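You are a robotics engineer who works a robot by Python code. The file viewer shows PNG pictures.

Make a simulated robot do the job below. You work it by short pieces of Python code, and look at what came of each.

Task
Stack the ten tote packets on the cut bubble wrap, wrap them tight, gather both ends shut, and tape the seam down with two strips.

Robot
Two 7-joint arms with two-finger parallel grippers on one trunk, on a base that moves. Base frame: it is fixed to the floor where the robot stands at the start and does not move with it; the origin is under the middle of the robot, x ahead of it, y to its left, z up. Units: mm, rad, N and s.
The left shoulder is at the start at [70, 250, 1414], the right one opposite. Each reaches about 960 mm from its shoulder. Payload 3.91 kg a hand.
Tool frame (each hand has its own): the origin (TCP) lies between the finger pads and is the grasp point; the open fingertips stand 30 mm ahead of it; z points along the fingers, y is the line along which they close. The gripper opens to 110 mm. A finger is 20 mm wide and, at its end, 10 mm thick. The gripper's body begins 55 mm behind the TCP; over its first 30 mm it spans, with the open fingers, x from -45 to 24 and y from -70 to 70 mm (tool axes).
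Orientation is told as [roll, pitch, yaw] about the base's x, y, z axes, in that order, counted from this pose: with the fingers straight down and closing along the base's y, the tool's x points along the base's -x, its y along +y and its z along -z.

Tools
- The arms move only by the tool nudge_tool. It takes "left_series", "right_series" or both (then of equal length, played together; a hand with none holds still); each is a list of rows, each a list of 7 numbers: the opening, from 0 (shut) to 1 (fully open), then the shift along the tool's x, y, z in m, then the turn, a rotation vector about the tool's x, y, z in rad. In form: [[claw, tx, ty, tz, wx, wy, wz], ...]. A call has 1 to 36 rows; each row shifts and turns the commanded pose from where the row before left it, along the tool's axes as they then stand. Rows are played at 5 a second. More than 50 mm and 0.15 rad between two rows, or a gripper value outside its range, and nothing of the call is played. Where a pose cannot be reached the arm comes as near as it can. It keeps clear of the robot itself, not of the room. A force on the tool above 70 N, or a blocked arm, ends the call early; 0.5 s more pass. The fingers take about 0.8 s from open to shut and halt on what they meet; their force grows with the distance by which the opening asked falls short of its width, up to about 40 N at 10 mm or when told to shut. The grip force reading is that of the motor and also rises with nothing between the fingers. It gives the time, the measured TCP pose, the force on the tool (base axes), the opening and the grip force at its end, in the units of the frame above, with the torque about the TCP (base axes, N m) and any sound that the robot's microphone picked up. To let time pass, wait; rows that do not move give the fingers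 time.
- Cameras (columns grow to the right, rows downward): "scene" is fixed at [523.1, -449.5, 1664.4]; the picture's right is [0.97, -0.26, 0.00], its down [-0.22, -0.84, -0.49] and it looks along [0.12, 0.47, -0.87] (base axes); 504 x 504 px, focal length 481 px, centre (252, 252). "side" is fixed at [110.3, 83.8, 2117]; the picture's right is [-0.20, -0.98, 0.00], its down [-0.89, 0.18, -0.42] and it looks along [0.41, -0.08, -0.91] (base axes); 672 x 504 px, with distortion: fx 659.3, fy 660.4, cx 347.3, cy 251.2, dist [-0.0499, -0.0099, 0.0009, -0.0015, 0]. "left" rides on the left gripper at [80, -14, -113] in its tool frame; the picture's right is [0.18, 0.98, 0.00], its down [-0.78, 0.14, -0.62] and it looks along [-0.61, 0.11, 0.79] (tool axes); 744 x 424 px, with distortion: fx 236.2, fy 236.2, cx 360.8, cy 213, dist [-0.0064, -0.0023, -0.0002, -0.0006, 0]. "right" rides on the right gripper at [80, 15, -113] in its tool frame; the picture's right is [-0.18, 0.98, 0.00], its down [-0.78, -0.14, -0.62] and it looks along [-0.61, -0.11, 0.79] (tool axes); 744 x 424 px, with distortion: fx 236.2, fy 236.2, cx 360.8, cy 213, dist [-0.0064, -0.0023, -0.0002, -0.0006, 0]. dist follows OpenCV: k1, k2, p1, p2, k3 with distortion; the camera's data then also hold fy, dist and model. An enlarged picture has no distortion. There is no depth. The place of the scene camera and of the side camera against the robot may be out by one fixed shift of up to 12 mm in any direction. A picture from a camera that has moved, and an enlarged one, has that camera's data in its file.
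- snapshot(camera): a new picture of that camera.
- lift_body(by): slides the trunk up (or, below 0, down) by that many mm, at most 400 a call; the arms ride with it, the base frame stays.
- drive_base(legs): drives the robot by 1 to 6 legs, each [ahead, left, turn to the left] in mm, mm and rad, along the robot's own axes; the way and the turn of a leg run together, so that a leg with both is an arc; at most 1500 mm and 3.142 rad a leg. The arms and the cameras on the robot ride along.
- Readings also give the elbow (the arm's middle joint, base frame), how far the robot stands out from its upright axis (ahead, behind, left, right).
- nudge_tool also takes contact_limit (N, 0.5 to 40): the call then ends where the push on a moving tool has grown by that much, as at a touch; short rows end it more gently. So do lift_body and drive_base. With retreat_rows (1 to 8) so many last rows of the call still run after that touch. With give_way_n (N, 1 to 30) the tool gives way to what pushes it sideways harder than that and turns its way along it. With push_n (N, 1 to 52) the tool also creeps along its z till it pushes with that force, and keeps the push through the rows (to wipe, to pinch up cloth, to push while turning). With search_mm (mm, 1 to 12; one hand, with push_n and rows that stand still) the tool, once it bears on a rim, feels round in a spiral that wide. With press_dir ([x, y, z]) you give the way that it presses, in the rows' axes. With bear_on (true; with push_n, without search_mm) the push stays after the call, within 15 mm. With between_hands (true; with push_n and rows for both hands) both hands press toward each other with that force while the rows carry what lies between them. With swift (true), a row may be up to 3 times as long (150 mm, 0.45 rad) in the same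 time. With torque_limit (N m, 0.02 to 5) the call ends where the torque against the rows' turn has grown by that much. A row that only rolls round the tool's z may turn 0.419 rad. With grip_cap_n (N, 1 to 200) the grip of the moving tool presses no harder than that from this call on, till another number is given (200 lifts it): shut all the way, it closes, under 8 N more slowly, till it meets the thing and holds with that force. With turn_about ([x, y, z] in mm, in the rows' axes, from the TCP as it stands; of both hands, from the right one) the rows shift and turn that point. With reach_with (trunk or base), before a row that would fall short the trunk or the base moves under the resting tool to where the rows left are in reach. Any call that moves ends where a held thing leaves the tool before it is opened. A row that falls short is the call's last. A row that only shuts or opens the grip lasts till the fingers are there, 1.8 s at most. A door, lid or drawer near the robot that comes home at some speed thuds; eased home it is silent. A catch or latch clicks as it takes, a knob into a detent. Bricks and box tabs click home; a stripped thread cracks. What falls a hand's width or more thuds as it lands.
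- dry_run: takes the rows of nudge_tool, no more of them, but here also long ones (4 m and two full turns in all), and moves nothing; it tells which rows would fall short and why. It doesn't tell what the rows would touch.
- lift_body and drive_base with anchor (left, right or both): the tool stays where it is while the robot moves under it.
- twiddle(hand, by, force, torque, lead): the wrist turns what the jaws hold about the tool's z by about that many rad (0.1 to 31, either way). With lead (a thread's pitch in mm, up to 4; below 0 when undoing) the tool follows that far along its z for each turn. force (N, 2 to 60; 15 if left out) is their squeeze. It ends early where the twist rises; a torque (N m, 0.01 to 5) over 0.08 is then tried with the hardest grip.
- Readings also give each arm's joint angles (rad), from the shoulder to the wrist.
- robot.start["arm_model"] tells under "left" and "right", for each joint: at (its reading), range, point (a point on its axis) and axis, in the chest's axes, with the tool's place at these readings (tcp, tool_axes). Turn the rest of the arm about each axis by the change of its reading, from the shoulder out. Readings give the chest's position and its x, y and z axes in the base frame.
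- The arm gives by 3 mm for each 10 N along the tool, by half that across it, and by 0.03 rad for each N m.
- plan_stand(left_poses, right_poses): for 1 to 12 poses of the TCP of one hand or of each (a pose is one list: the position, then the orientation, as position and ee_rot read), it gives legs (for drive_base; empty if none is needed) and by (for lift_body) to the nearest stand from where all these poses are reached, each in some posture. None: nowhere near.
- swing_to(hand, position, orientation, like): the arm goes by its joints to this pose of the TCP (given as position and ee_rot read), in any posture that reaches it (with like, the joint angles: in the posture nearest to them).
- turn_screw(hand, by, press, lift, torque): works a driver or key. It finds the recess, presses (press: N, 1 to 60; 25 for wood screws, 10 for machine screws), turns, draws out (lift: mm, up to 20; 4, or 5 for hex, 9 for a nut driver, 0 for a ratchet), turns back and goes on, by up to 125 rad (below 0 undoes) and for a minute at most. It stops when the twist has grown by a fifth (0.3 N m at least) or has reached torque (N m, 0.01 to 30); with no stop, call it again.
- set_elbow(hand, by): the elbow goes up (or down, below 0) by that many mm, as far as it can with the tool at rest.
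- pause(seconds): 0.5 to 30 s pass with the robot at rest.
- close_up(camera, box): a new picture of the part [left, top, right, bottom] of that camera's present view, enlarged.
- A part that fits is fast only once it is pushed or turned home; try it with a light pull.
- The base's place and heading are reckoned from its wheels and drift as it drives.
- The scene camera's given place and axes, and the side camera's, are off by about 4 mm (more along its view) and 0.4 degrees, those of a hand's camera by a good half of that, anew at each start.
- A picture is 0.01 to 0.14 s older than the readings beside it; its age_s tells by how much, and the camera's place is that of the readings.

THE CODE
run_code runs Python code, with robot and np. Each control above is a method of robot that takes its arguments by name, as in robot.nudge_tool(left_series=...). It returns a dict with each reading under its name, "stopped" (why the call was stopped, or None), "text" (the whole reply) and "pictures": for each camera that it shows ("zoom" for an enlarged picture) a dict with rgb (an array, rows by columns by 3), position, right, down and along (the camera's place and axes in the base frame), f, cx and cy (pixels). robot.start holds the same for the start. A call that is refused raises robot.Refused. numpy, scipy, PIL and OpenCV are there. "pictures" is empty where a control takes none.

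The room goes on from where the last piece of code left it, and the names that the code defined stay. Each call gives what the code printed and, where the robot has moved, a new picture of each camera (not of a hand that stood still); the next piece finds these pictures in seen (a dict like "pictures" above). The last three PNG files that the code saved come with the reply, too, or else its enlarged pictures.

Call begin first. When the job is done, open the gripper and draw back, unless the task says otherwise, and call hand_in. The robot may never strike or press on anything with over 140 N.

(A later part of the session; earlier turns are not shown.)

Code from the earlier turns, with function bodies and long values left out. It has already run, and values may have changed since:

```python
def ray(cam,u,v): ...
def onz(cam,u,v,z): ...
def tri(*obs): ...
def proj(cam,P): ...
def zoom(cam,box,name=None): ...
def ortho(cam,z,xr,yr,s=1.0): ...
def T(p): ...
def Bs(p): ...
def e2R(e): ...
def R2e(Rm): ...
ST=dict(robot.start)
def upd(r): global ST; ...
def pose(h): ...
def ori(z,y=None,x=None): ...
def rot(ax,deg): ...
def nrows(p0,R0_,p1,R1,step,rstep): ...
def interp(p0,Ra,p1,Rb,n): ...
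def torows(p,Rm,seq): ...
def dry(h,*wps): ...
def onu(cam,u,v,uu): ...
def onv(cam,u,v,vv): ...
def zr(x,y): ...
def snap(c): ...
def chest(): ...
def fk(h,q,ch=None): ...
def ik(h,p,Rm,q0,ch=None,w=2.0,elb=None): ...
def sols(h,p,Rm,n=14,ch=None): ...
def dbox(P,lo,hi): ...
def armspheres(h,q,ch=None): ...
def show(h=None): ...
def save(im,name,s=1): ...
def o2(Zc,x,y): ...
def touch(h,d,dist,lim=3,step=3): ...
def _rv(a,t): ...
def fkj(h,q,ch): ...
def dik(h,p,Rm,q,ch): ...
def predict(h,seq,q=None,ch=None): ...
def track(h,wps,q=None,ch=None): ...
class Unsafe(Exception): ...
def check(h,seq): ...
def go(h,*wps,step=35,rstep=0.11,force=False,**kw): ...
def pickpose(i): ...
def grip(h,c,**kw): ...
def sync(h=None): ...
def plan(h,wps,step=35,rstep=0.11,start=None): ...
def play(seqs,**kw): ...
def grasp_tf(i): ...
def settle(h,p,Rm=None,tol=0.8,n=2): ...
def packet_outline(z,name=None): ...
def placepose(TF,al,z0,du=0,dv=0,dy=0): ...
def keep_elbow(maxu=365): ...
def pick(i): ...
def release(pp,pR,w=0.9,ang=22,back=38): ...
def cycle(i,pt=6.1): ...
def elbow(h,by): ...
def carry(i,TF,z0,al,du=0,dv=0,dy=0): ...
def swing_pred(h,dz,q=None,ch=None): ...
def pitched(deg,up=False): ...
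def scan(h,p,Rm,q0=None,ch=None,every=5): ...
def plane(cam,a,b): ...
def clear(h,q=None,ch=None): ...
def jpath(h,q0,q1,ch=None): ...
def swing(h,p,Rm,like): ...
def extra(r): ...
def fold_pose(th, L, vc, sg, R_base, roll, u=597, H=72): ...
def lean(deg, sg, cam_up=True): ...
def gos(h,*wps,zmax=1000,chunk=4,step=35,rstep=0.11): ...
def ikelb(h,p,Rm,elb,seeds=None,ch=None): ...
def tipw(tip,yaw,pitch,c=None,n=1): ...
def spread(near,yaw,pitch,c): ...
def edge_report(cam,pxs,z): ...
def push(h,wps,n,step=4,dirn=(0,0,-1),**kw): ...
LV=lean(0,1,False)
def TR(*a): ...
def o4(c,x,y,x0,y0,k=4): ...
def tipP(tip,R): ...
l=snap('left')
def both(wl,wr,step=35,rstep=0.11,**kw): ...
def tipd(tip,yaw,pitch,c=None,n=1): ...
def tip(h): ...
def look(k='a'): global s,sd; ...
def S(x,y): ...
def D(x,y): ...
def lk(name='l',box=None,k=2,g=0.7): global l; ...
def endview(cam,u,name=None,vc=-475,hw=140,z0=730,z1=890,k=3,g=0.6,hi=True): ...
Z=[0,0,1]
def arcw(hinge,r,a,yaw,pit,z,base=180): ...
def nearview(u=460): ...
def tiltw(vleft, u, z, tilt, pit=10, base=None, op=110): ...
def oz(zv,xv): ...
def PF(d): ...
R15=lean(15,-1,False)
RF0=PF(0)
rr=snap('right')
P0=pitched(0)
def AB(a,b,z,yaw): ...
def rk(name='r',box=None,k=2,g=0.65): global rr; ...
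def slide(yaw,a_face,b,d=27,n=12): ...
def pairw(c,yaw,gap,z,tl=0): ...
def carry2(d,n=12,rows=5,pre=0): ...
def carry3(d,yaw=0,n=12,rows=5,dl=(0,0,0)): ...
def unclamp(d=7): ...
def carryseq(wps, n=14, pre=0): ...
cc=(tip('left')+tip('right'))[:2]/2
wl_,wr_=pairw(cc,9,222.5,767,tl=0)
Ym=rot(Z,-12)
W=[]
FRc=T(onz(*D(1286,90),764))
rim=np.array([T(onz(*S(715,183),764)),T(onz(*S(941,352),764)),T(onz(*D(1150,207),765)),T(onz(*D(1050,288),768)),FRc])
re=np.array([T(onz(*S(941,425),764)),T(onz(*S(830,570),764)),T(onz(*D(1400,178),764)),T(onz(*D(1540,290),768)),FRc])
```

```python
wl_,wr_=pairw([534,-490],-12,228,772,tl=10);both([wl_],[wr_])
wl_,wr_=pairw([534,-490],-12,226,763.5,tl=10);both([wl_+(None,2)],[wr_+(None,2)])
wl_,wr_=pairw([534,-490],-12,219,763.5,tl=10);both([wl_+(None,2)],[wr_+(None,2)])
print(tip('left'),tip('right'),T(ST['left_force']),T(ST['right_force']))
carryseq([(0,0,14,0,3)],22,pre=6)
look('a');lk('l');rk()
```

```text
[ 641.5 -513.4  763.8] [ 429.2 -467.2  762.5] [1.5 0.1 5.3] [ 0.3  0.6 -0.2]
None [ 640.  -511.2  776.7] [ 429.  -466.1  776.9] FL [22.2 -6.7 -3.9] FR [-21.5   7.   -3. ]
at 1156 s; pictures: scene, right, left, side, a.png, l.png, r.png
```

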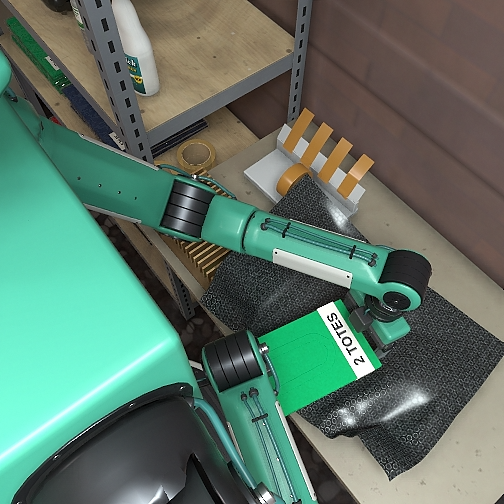

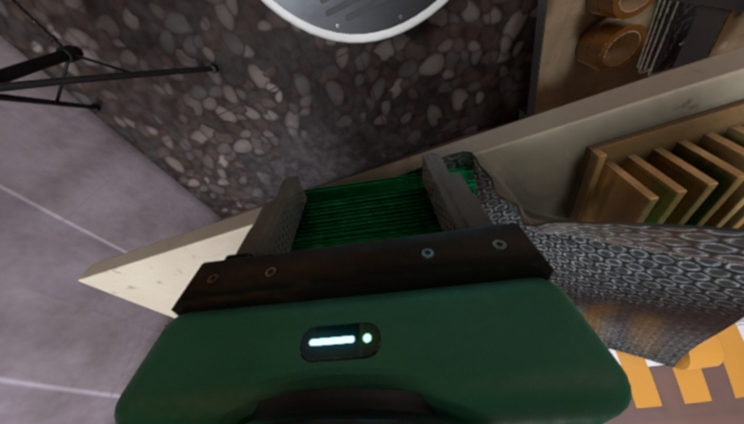

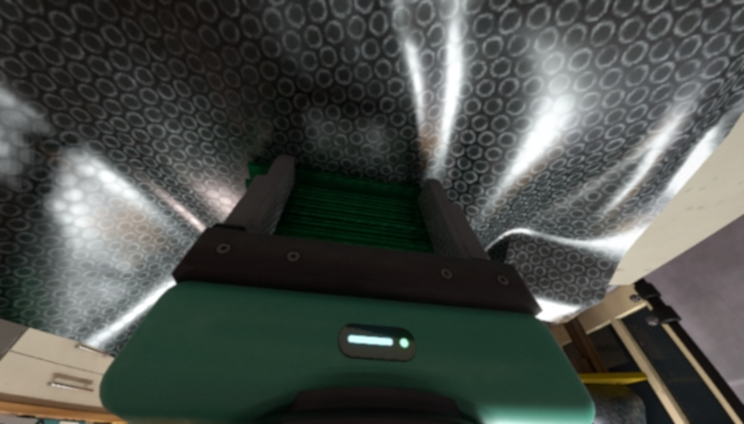

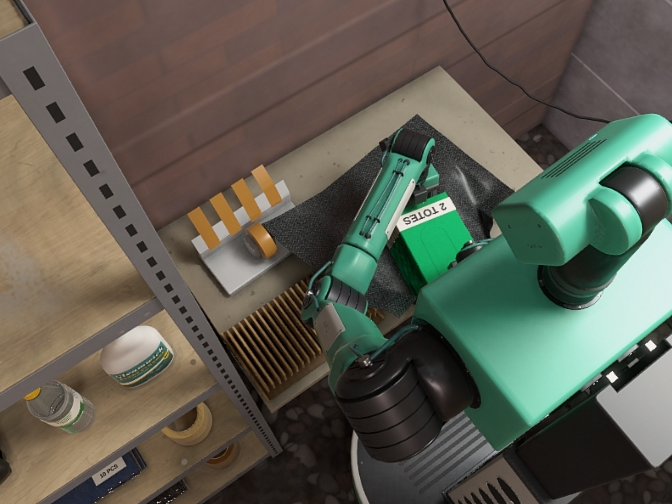

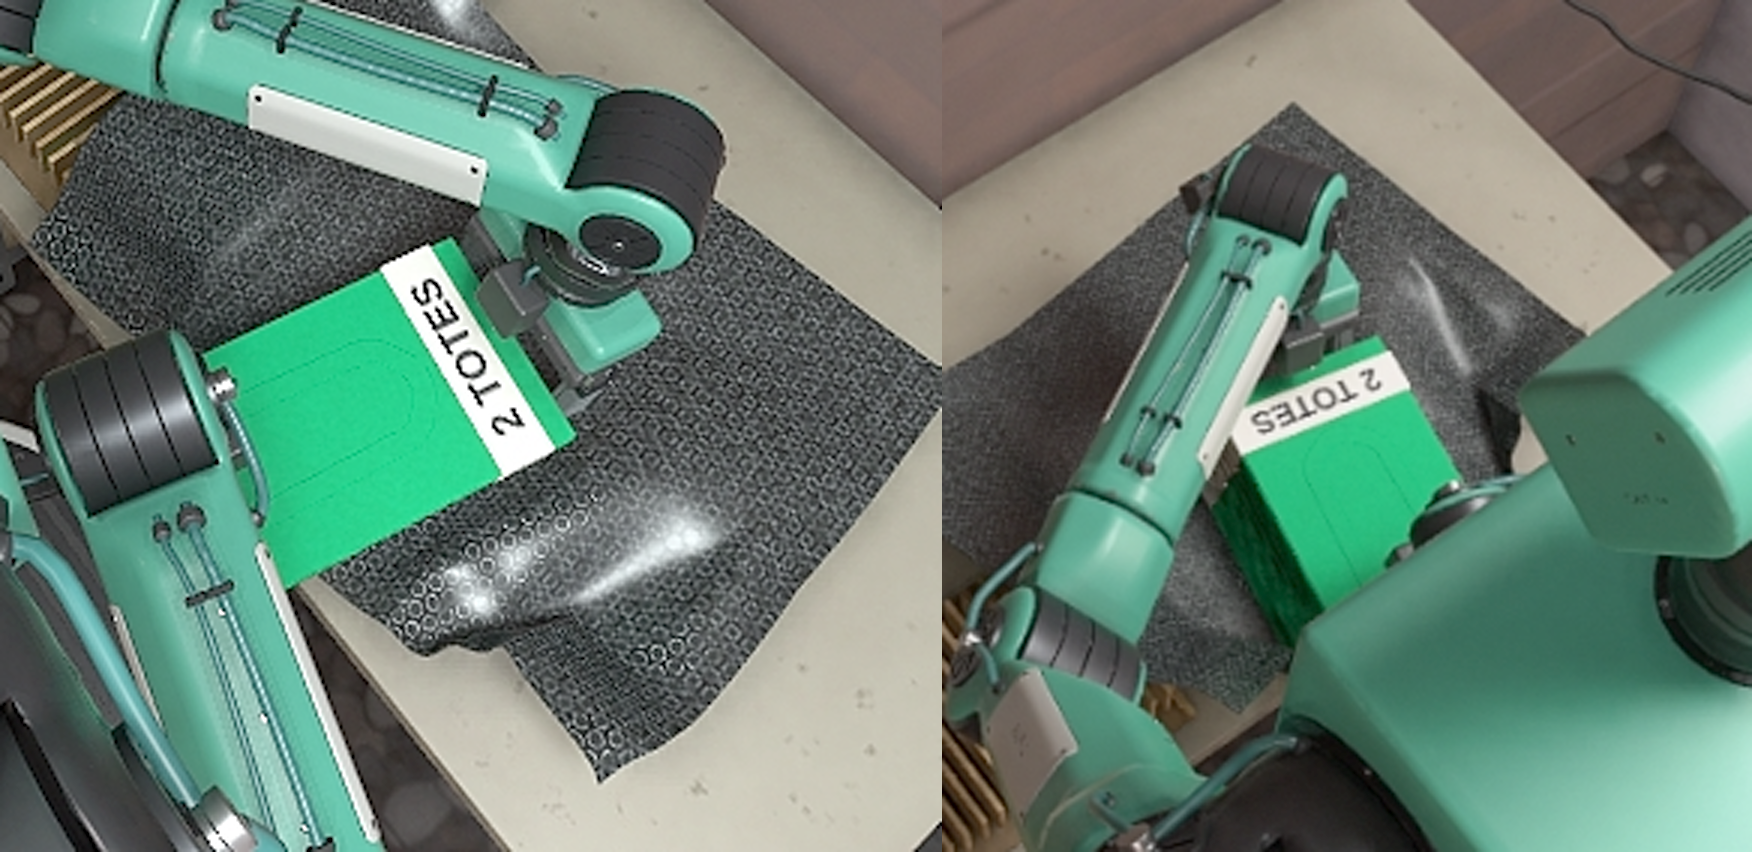

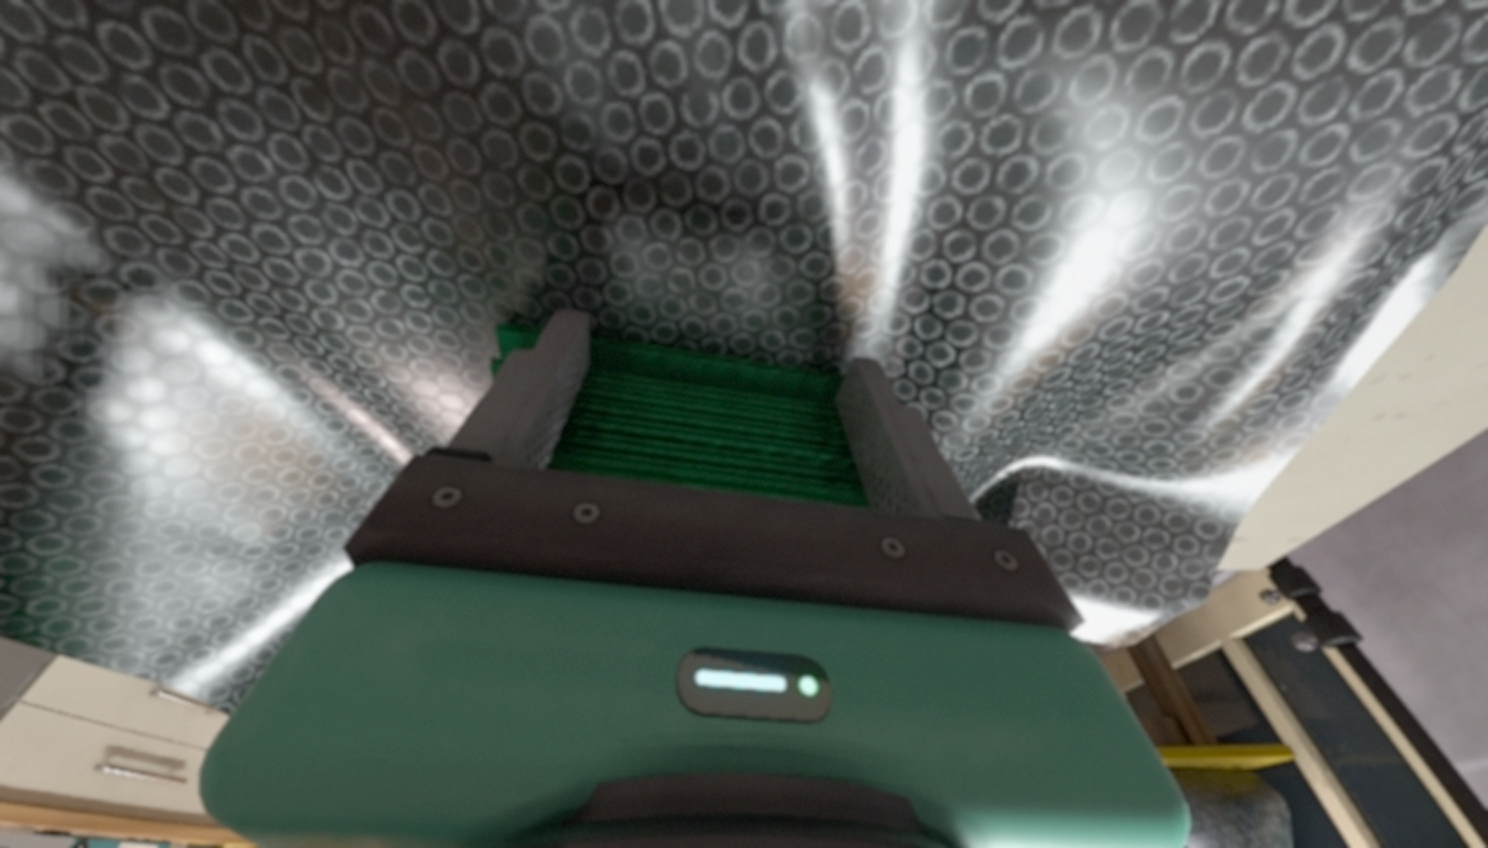

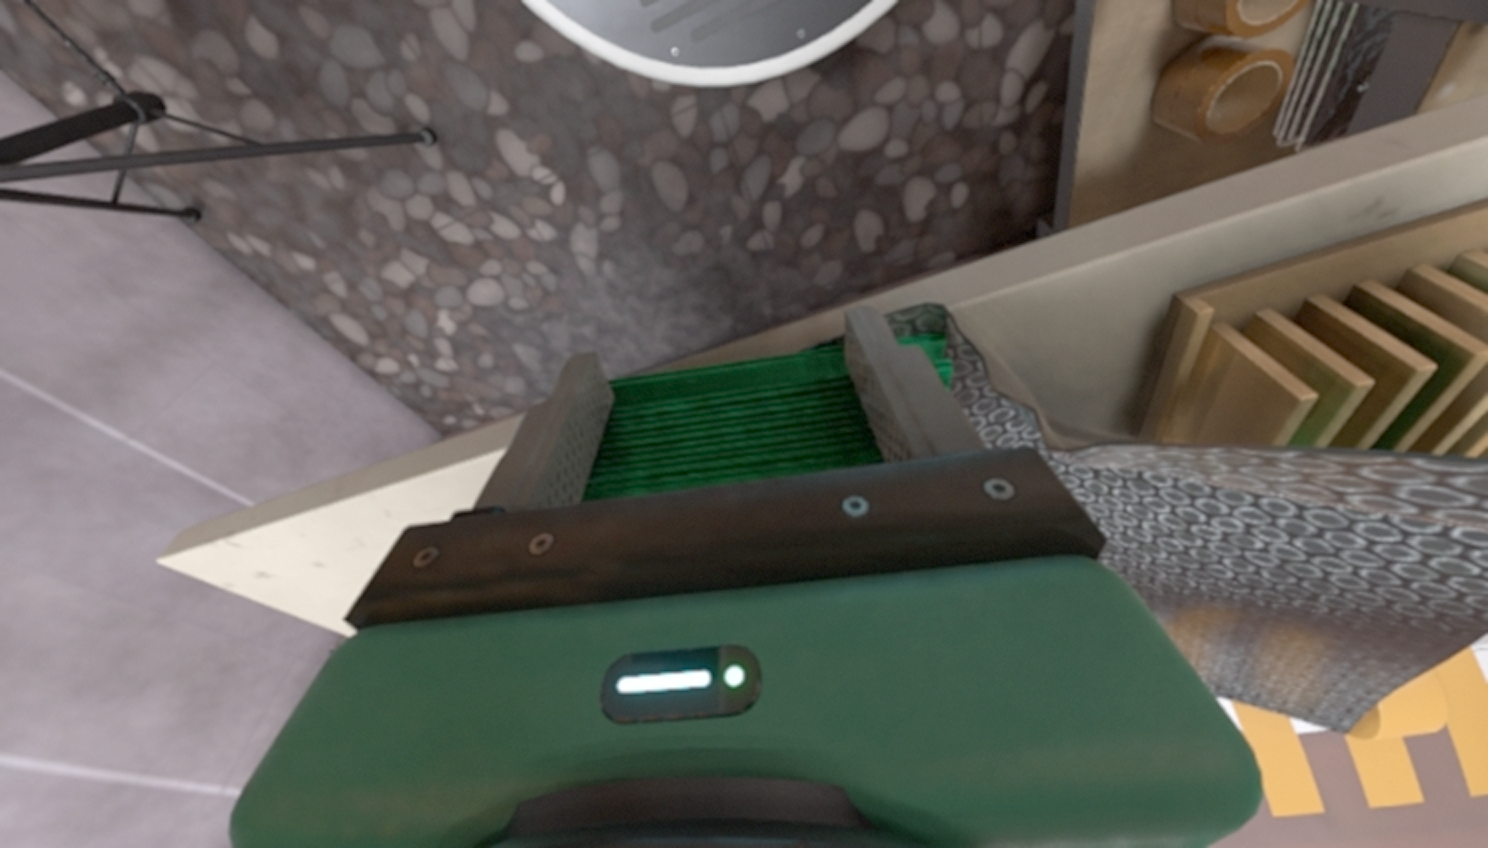

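```python
carryseq([(0,0,-1.5,0,1)],10,pre=3)
unclamp(10)
show()
look('a');rk()
Ym=rot(Z,-12)
wr=[(tipP([405,-465,800],Ym@pitched(10)),Ym@pitched(10)),(tipP([410,-480,880],P0),P0),(tipP([500,-610,890],rot(Z,45)@P0),rot(Z,45)@P0),(tipP([530,-620,870],R15),R15),(tipP([540,-600,775],R15),R15)]
track('right',wr)
wl=[(tipP([665,-517,790],Ym@PF(-10)),Ym@PF(-10)),(tipP([660,-500,890],RF0),RF0),(tipP([540,-440,900],LV),LV),(tipP([405,-460,880],Ym@P0),Ym@P0),(tipP([405,-462,771],Ym@P0),Ym@P0),(tipP([545,-500,771],P0),P0)]
track('left',wl)
```

```text
None [ 640.5 -512.3  775.5] [ 430.4 -467.4  775. ] FL [10.1 -3.9 -2.3] FR [-10.3   4.1  -2.8]
unclamped [ 645.7 -513.8  775.6] [ 423.1 -464.9  776. ] [0.4 0.6 0.2] [-0.2 -0.1 -1.3]
left p [ 650.8 -514.9  805.1] z [-0.17, 0.04, -0.98] y [-0.2, -0.98, -0.0] w 88.4 g 0.2 F [0.4 0.6 0.2] elb [ 491.8 -203.9  980.7] q [0.65, -0.17, -1.08, 1.18, 0.63, -1.76, -2.27] {'table': 93}
right p [ 418.  -463.7  805.6] z [0.17, -0.04, -0.99] y [0.21, 0.98, -0.0] w 82.5 g 0.1 F [-0.2 -0.1 -1.3] elb [ 283.2 -810.4  936.8] q [0.09, 0.54, -1.21, 2.27, 0.1, -1.77, 1.48] {'table': 99}
   [ 399.9 -463.9  829.5] err 0.0 [0.08, 0.53, -1.23, 2.34, 0.08, -1.84, 1.49] elb [ 278.1 -806.8  933.4] wr [ 367.8 -457.1 1016.7] {}
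   [ 410. -480.  910.] err 12.6 [0.39, 0.56, -1.24, 2.45, 0.61, -1.98, 1.5] elb [ 379.9 -818.2  966.1] wr [ 419.5 -472.2 1092.7] {'cable': 82}
   [ 500. -610.  920.] err 14.0 [0.34, 0.95, -0.86, 2.41, 0.87, -1.74, 0.36] elb [ 334.8 -937.8 1060.1] wr [ 500.1 -610.  1110. ] {'cable': -20, 'lamp': 16}
   [ 530.  -627.8  899. ] err 0.0 [0.35, 1.14, -0.87, 2.29, 1.09, -1.29, -0.6] elb [ 315.  -976.5 1118. ] wr [ 530.1 -676.9 1082.5] {'lamp': -15, 'cable': -44}
   [ 540.  -607.8  804. ] err 0.0 [0.28, 0.98, -0.96, 2.09, 0.93, -1.19, -0.66] elb [ 318.1 -944.  1062.7] wr [ 540.1 -656.9  987.5] {'lamp': -13, 'cable': -40, 'table': 90}
   [ 670.1 -518.1  819.5] err 0.0 [0.7, -0.19, -1.06, 1.13, 0.65, -1.77, -2.3] elb [ 503.2 -212.6  995.8] wr [ 702.5 -524.9 1006.6] {'table': 107}
   [ 660. -500.  920.] err 0.0 [0.7, -0.12, -1.01, 1.5, 0.56, -1.94, -1.99] elb [ 506.2 -184.6  990.9] wr [ 660.1 -499.9 1110. ] {'shelf': 119}
   [ 540. -440.  930.] err 0.3 [0.72, 0.12, -1.26, 1.95, 0.79, -1.97, -0.04] elb [512.2 -93.8 990.5] wr [ 540.  -439.9 1120. ] {'shelf': 35}
   [ 405. -460.  910.] err 0.1 [0.66, 0.04, -1.53, 2.1, 0.73, -1.97, 1.65] elb [ 490.6 -123.2  971.3] wr [ 405.  -459.9 1100.1] {'shelf': 36}
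   [ 405. -462.  801.] err 0.0 [0.59, 0.1, -1.65, 1.9, 0.59, -1.71, 1.56] elb [466.8 -98.5 954.8] wr [ 405.  -462.1  991. ] {'shelf': 44, 'table': 94}
   [ 545. -500.  801.] err 0.0 [0.7, 0.02, -1.46, 1.59, 0.7, -1.64, 1.49] elb [ 502.8 -132.   981.3] wr [ 545.  -500.1  991. ] {'shelf': 47, 'table': 90}
at 1158 s; pictures: scene, right, left, side, a.png, r.png
```

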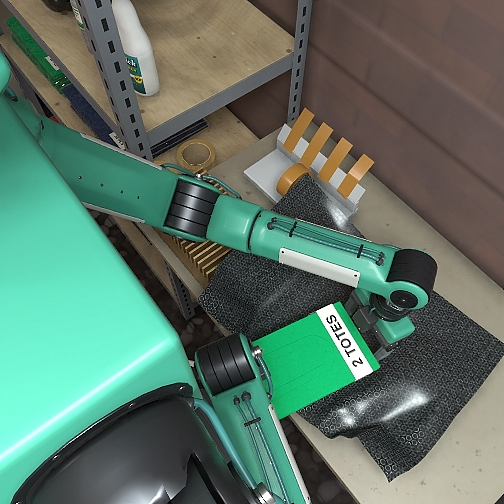

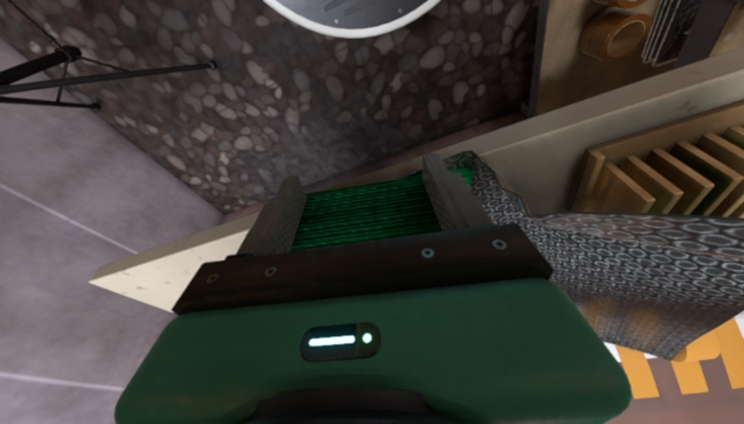

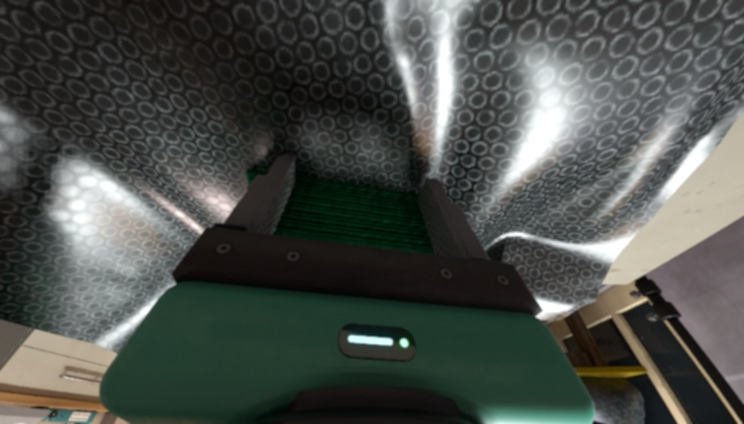

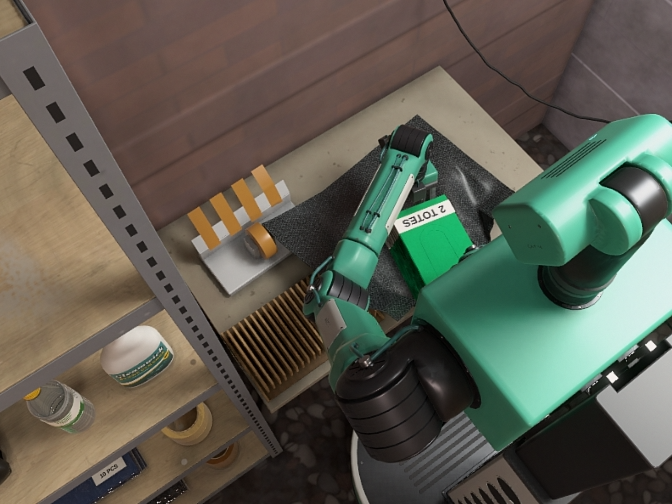

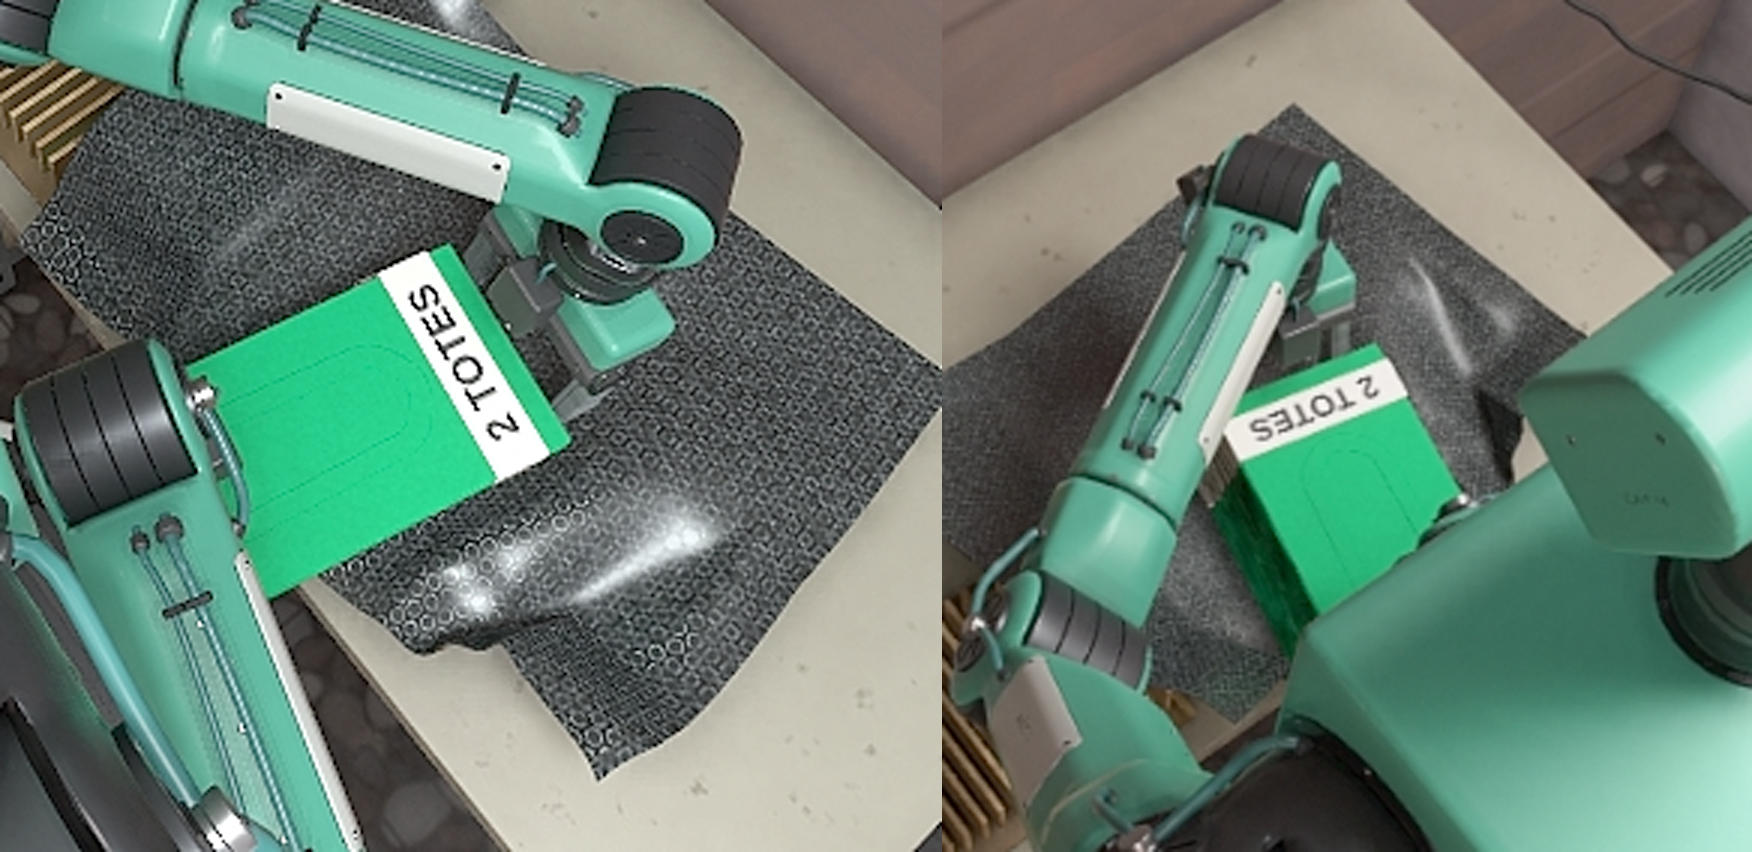

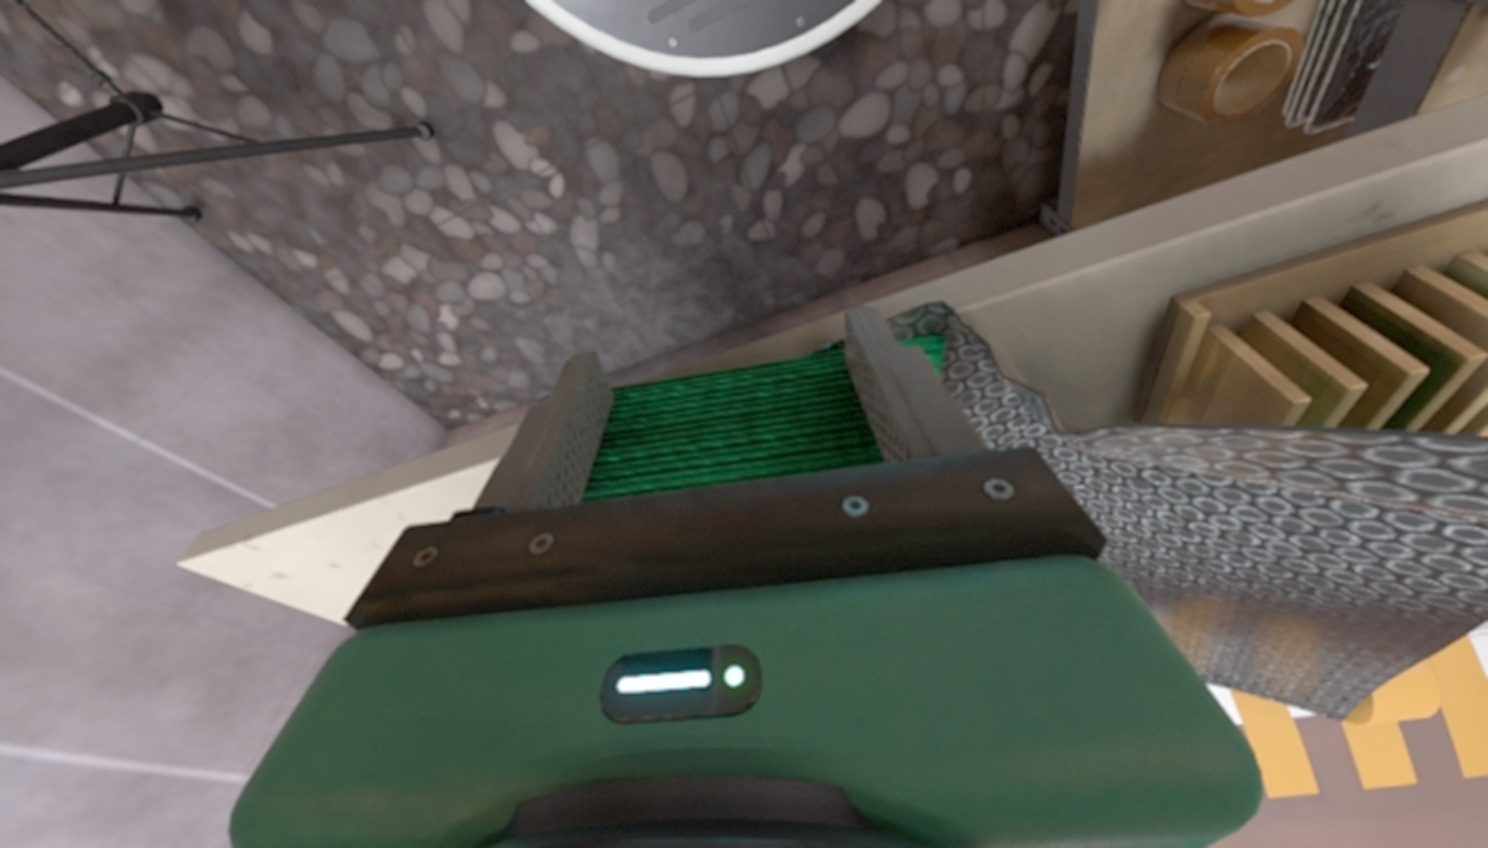

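```python
gos('left',(tipP([662,-517,785],Ym@PF(-10)),Ym@PF(-10)),(tipP([670,-490,890],RF0),RF0),zmax=985)
gos('right',(tipP([408,-463,785],Ym@pitched(10)),Ym@pitched(10)),(tipP([410,-480,862],pitched(8)),pitched(8)),(tipP([520,-610,868],rot(Z,45)@P0),rot(Z,45)@P0),(tipP([560,-625,860],R15),R15,0.9),zmax=960,chunk=3)
gos('left',(tipP([540,-430,885],LV),LV),(tipP([410,-455,868],Ym@P0),Ym@P0),(tipP([410,-462,790],Ym@P0),Ym@P0),zmax=975)
show();look('a');lk('l')
```

```text
Traceback (most recent call last):
  File "code213", line 2, in <module>
    gos('right',(tipP([408,-463,785],Ym@pitched(10)),Ym@pitched(10)),(tipP([410,-480,862],pitched(8)),pitched(8)),(tipP([520,-610,868],rot(Z,45)@P0),rot(Z,45)@P0),(tipP([560,-625,860],R15),R15,0.9),zmax=960,chunk=3)
    ~~~^^^^^^^^^^^^^^^^^^^^^^^^^^^^^^^^^^^^^^^^^^^^^^^^^^^^^^^^^^^^^^^^^^^^^^^^^^^^^^^^^^^^^^^^^^^^^^^^^^^^^^^^^^^^^^^^^^^^^^^^^^^^^^^^^^^^^^^^^^^^^^^^^^^^^^^^^^^^^^^^^^^^^^^^^^^^^^^^^^^^^^^^^^^^^^^^^^^^^^^^^^^^^^^^
  File "code69", line 8, in gos
    check(h,s[i:i+chunk]);r=play({h:s[i:i+chunk]})
    ~~~~~^^^^^^^^^^^^^^^^
  File "code31", line 44, in check
    if bad or em>4: raise Unsafe(f'{h} {bad} err {em:.1f} q {np.round(q,2).tolist()}')
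                    ^^^^^^^^^^^^^^^^^^^^^^^^^^^^^^^^^^^^^^^^^^^^^^^^^^^^^^^^^^^^^^^^^^
Unsafe: right {} err 16.9 q [0.03, 0.57, -0.88, 2.48, 0.31, -1.95, 0.9]
at 1162 s; pictures: scene, right, left, side
```

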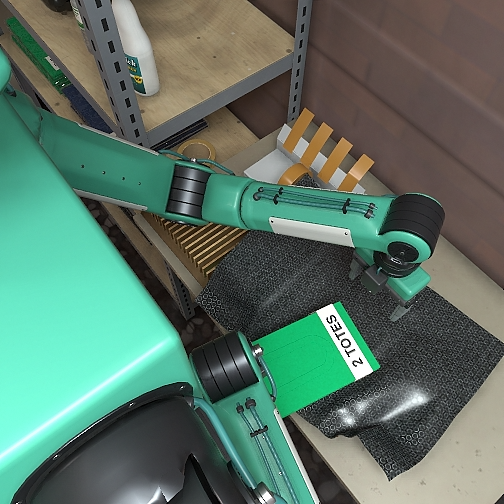

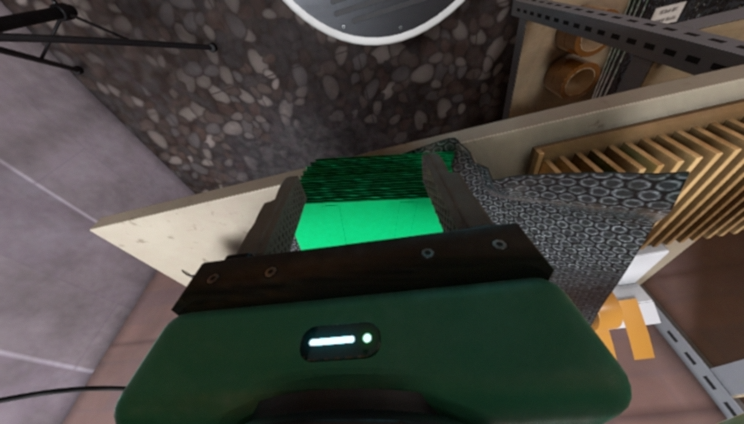

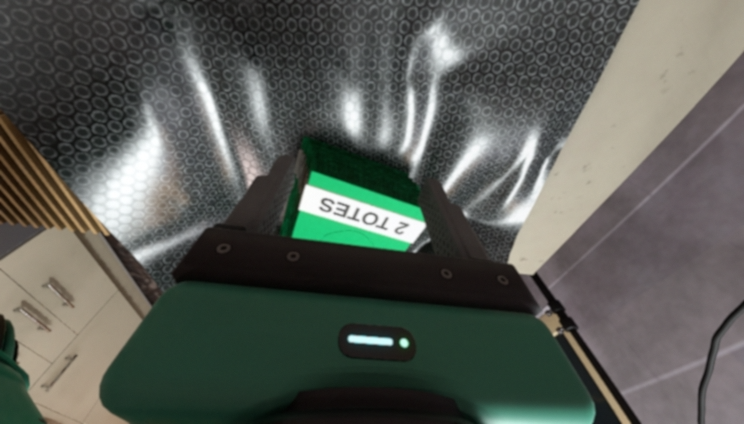

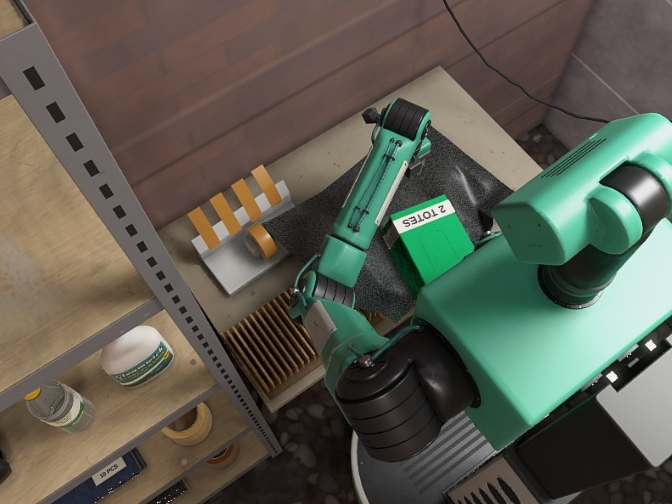

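```python
show('right');print(tip('right'))
wr=[(tipP([415,-478,858],pitched(5)),pitched(5)),(tipP([500,-520,862],rot(Z,15)@P0),rot(Z,15)@P0),(tipP([545,-600,862],rot(Z,55)@P0),rot(Z,55)@P0),(tipP([570,-625,855],R15),R15,0.9)]
track('right',wr)
gos('right',*wr,zmax=960,chunk=3)
gos('left',(tipP([540,-430,885],LV),LV),(tipP([410,-455,868],Ym@P0),Ym@P0),(tipP([410,-462,790],Ym@P0),Ym@P0),zmax=975)
show();look('a');lk('l')
```

```text
right p [ 402.4 -474.9  864.9] z [0.15, -0.01, -0.99] y [0.07, 1.0, 0.0] w 82.5 g 0.0 F [-0.8 -0.4 -0.5] elb [ 296.7 -819.   941.3] q [0.14, 0.57, -1.22, 2.44, 0.18, -1.9, 1.39] {}
[ 407.  -475.2  835.3]
   [ 412.4 -478.   887.9] err 0.0 [0.19, 0.55, -1.15, 2.46, 0.34, -1.96, 1.33] elb [ 316.  -814.9  945. ] wr [ 396.  -478.  1077.2] {'cable': 119}
   [ 500. -520.  892.] err 0.0 [0.37, 0.66, -1.0, 2.32, 0.7, -1.87, 0.97] elb [ 369.2 -853.5  987.4] wr [ 500.1 -520.  1082. ] {'cable': 48, 'lamp': 115}
   [ 545. -600.  892.] err 0.0 [0.51, 0.92, -1.03, 2.26, 0.89, -1.64, 0.17] elb [ 374.1 -928.4 1067.7] wr [ 545.1 -600.  1082. ] {'lamp': 54, 'cable': -29}
   [ 570.  -632.8  884. ] err 0.0 [0.5, 1.11, -1.01, 2.16, 1.14, -1.24, -0.65] elb [ 344.  -970.6 1121.3] wr [ 570.1 -681.9 1067.5] {'lamp': 13, 'cable': -38}
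left p [ 408.6 -461.1  820.5] z [-0.0, -0.0, -1.0] y [0.21, 0.98, -0.0] w 88.4 g 0.0 F [0.2 0.4 0.5] elb [ 509.8 -104.2  987.3] q [0.73, 0.08, -1.74, 1.95, 0.7, -1.68, 1.68] {'shelf': 49, 'table': 113}
right p [ 568.5 -635.9  884.3] z [0.0, 0.26, -0.97] y [-1.0, 0.0, -0.0] w 98.7 g 0.0 F [ 0.5 -0.2  0.1] elb [ 255.3 -856.2  967.3] q [-0.02, 0.65, -0.23, 2.18, 0.89, -1.75, -0.97] {'lamp': 95, 'cable': 106}
at 1186 s; pictures: scene, right, left, side, a.png, l.png
```

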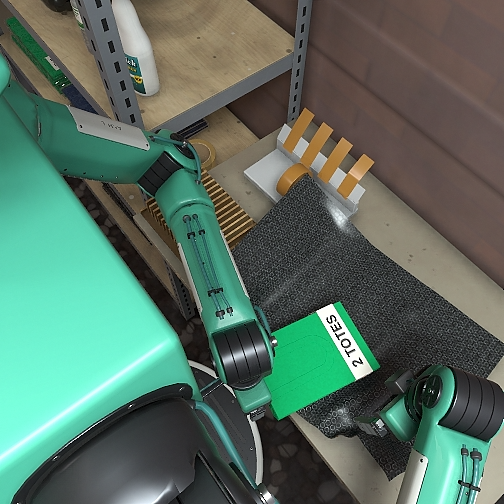

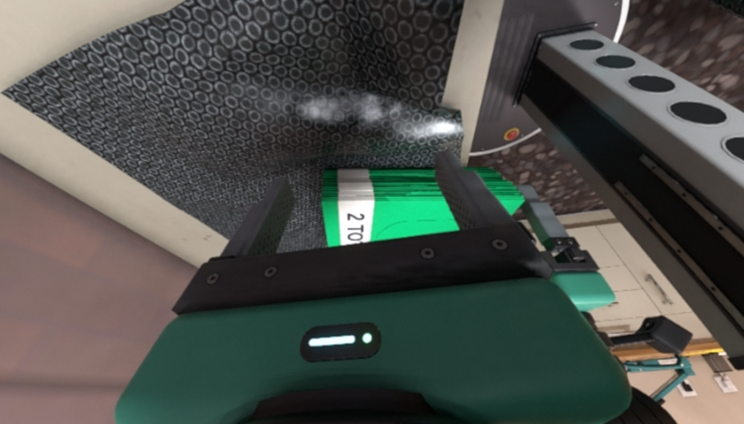

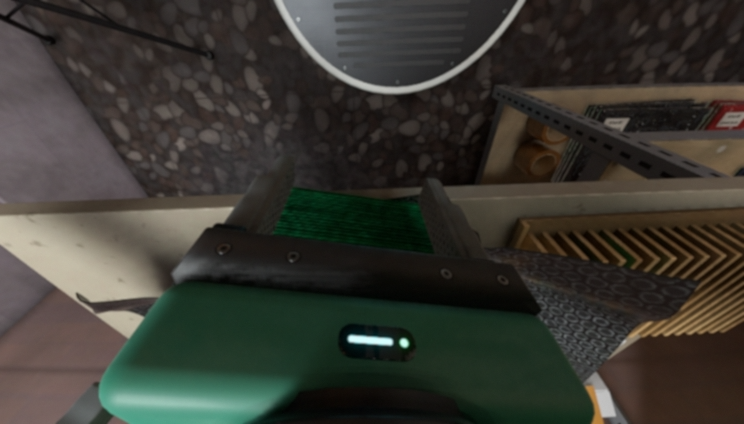

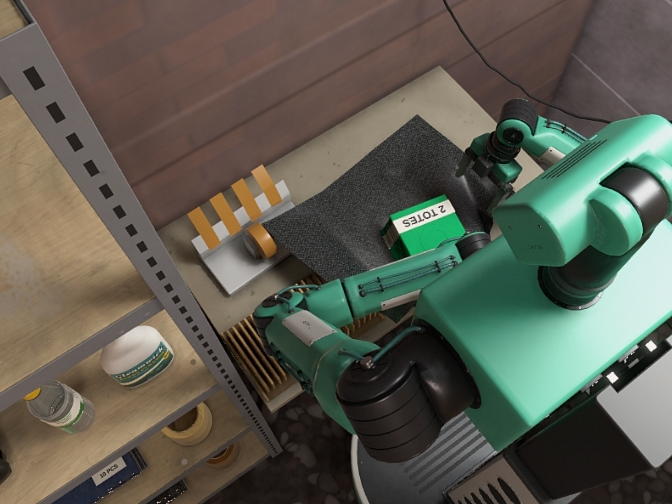

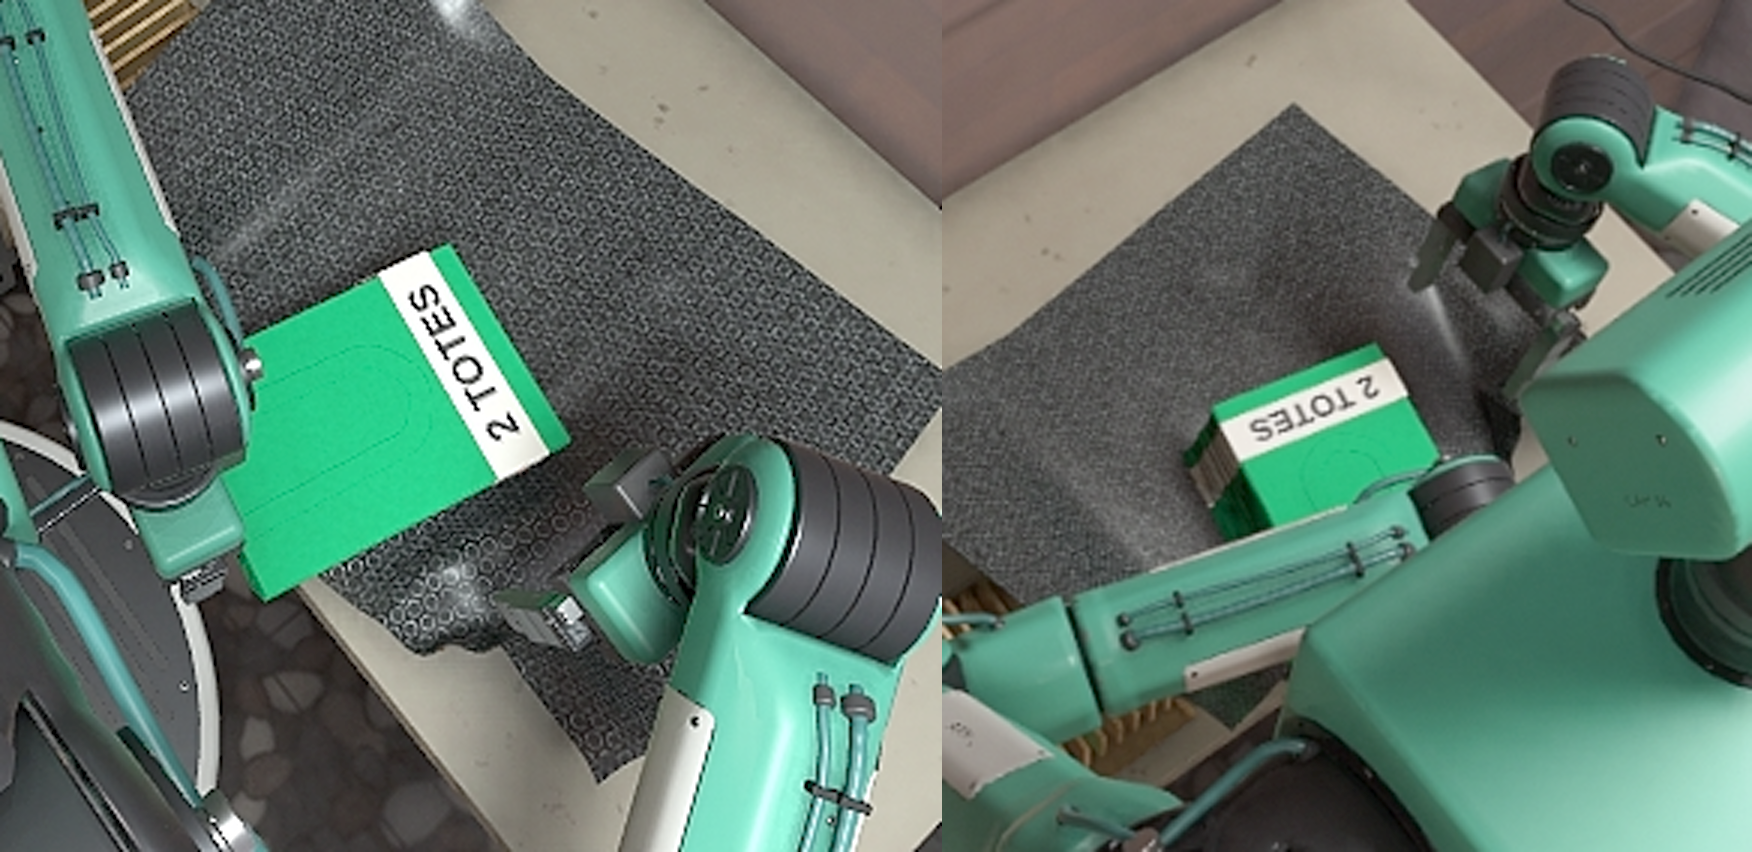

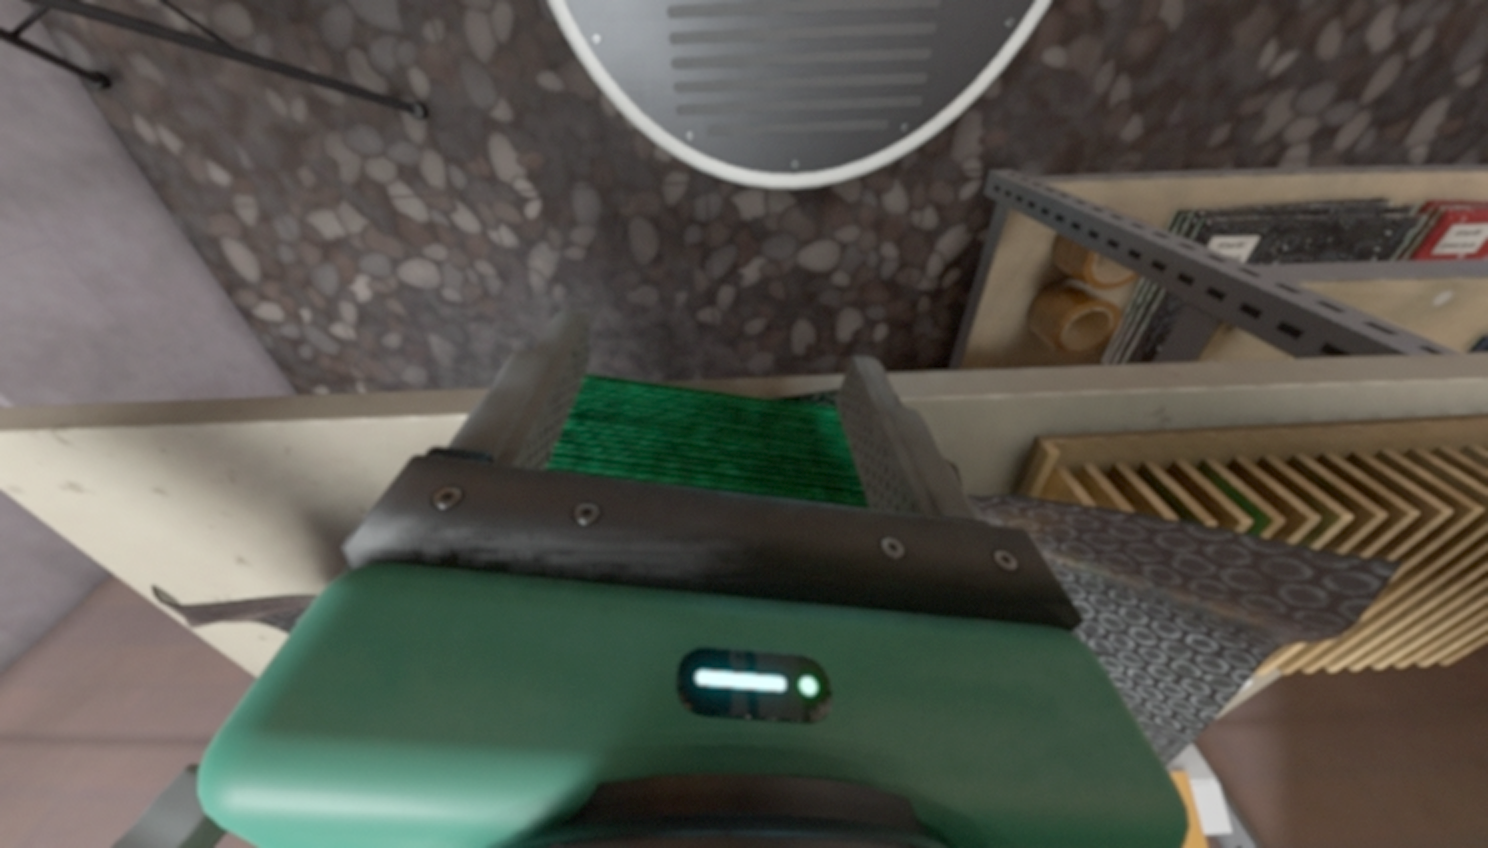

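```python
go('right',(tipP([556,-615,780],R15),R15))
p,_=pose('right');push('right',[(p,None,None,9)],12);print(tip('right'),T(ST['right_force']))
P3=pitched(2)
go('left',(tipP([418,-464,771],Ym@P3),Ym@P3))
W=[]
for t in np.linspace(0.1,1,10):
    yw=-12+12*t;c=np.array([534,-490])+np.array([66*t,-7*t]);Y=rot(Z,yw)
    W.append((tipP(np.r_[c,771]-Y@[110,0,0],Y@P3),Y@P3,None,2))
r=go('left',*W)
show();print(tip('left'),tip('right'))
look('a');lk('l');rk()
```

```text
[ 557.  -614.4  764.6] [ 0.7 -1.4 11.9]
left p [ 489.4 -496.8  799.8] z [0.03, 0.0, -1.0] y [0.01, 1.0, 0.0] w 88.4 g 0.0 F [-1.1  0.  -0.9] elb [ 519.2 -125.5  994.2] q [0.75, 0.03, -1.64, 1.72, 0.72, -1.61, 1.7] {'shelf': 69, 'table': 91}
right p [ 556.9 -622.2  793.6] z [0.0, 0.26, -0.97] y [-1.0, 0.0, -0.0] w 98.7 g 0.2 F [-0.2 -1.3 11.5] elb [ 227.3 -837.4  953.8] q [-0.11, 0.6, -0.32, 2.03, 0.76, -1.55, -1.06] {'lamp': 114, 'table': 81}
[ 490.3 -496.7  769.8] [ 557.  -614.4  764.6]
at 1194 s; pictures: scene, right, left, side, a.png, l.png, r.png
```

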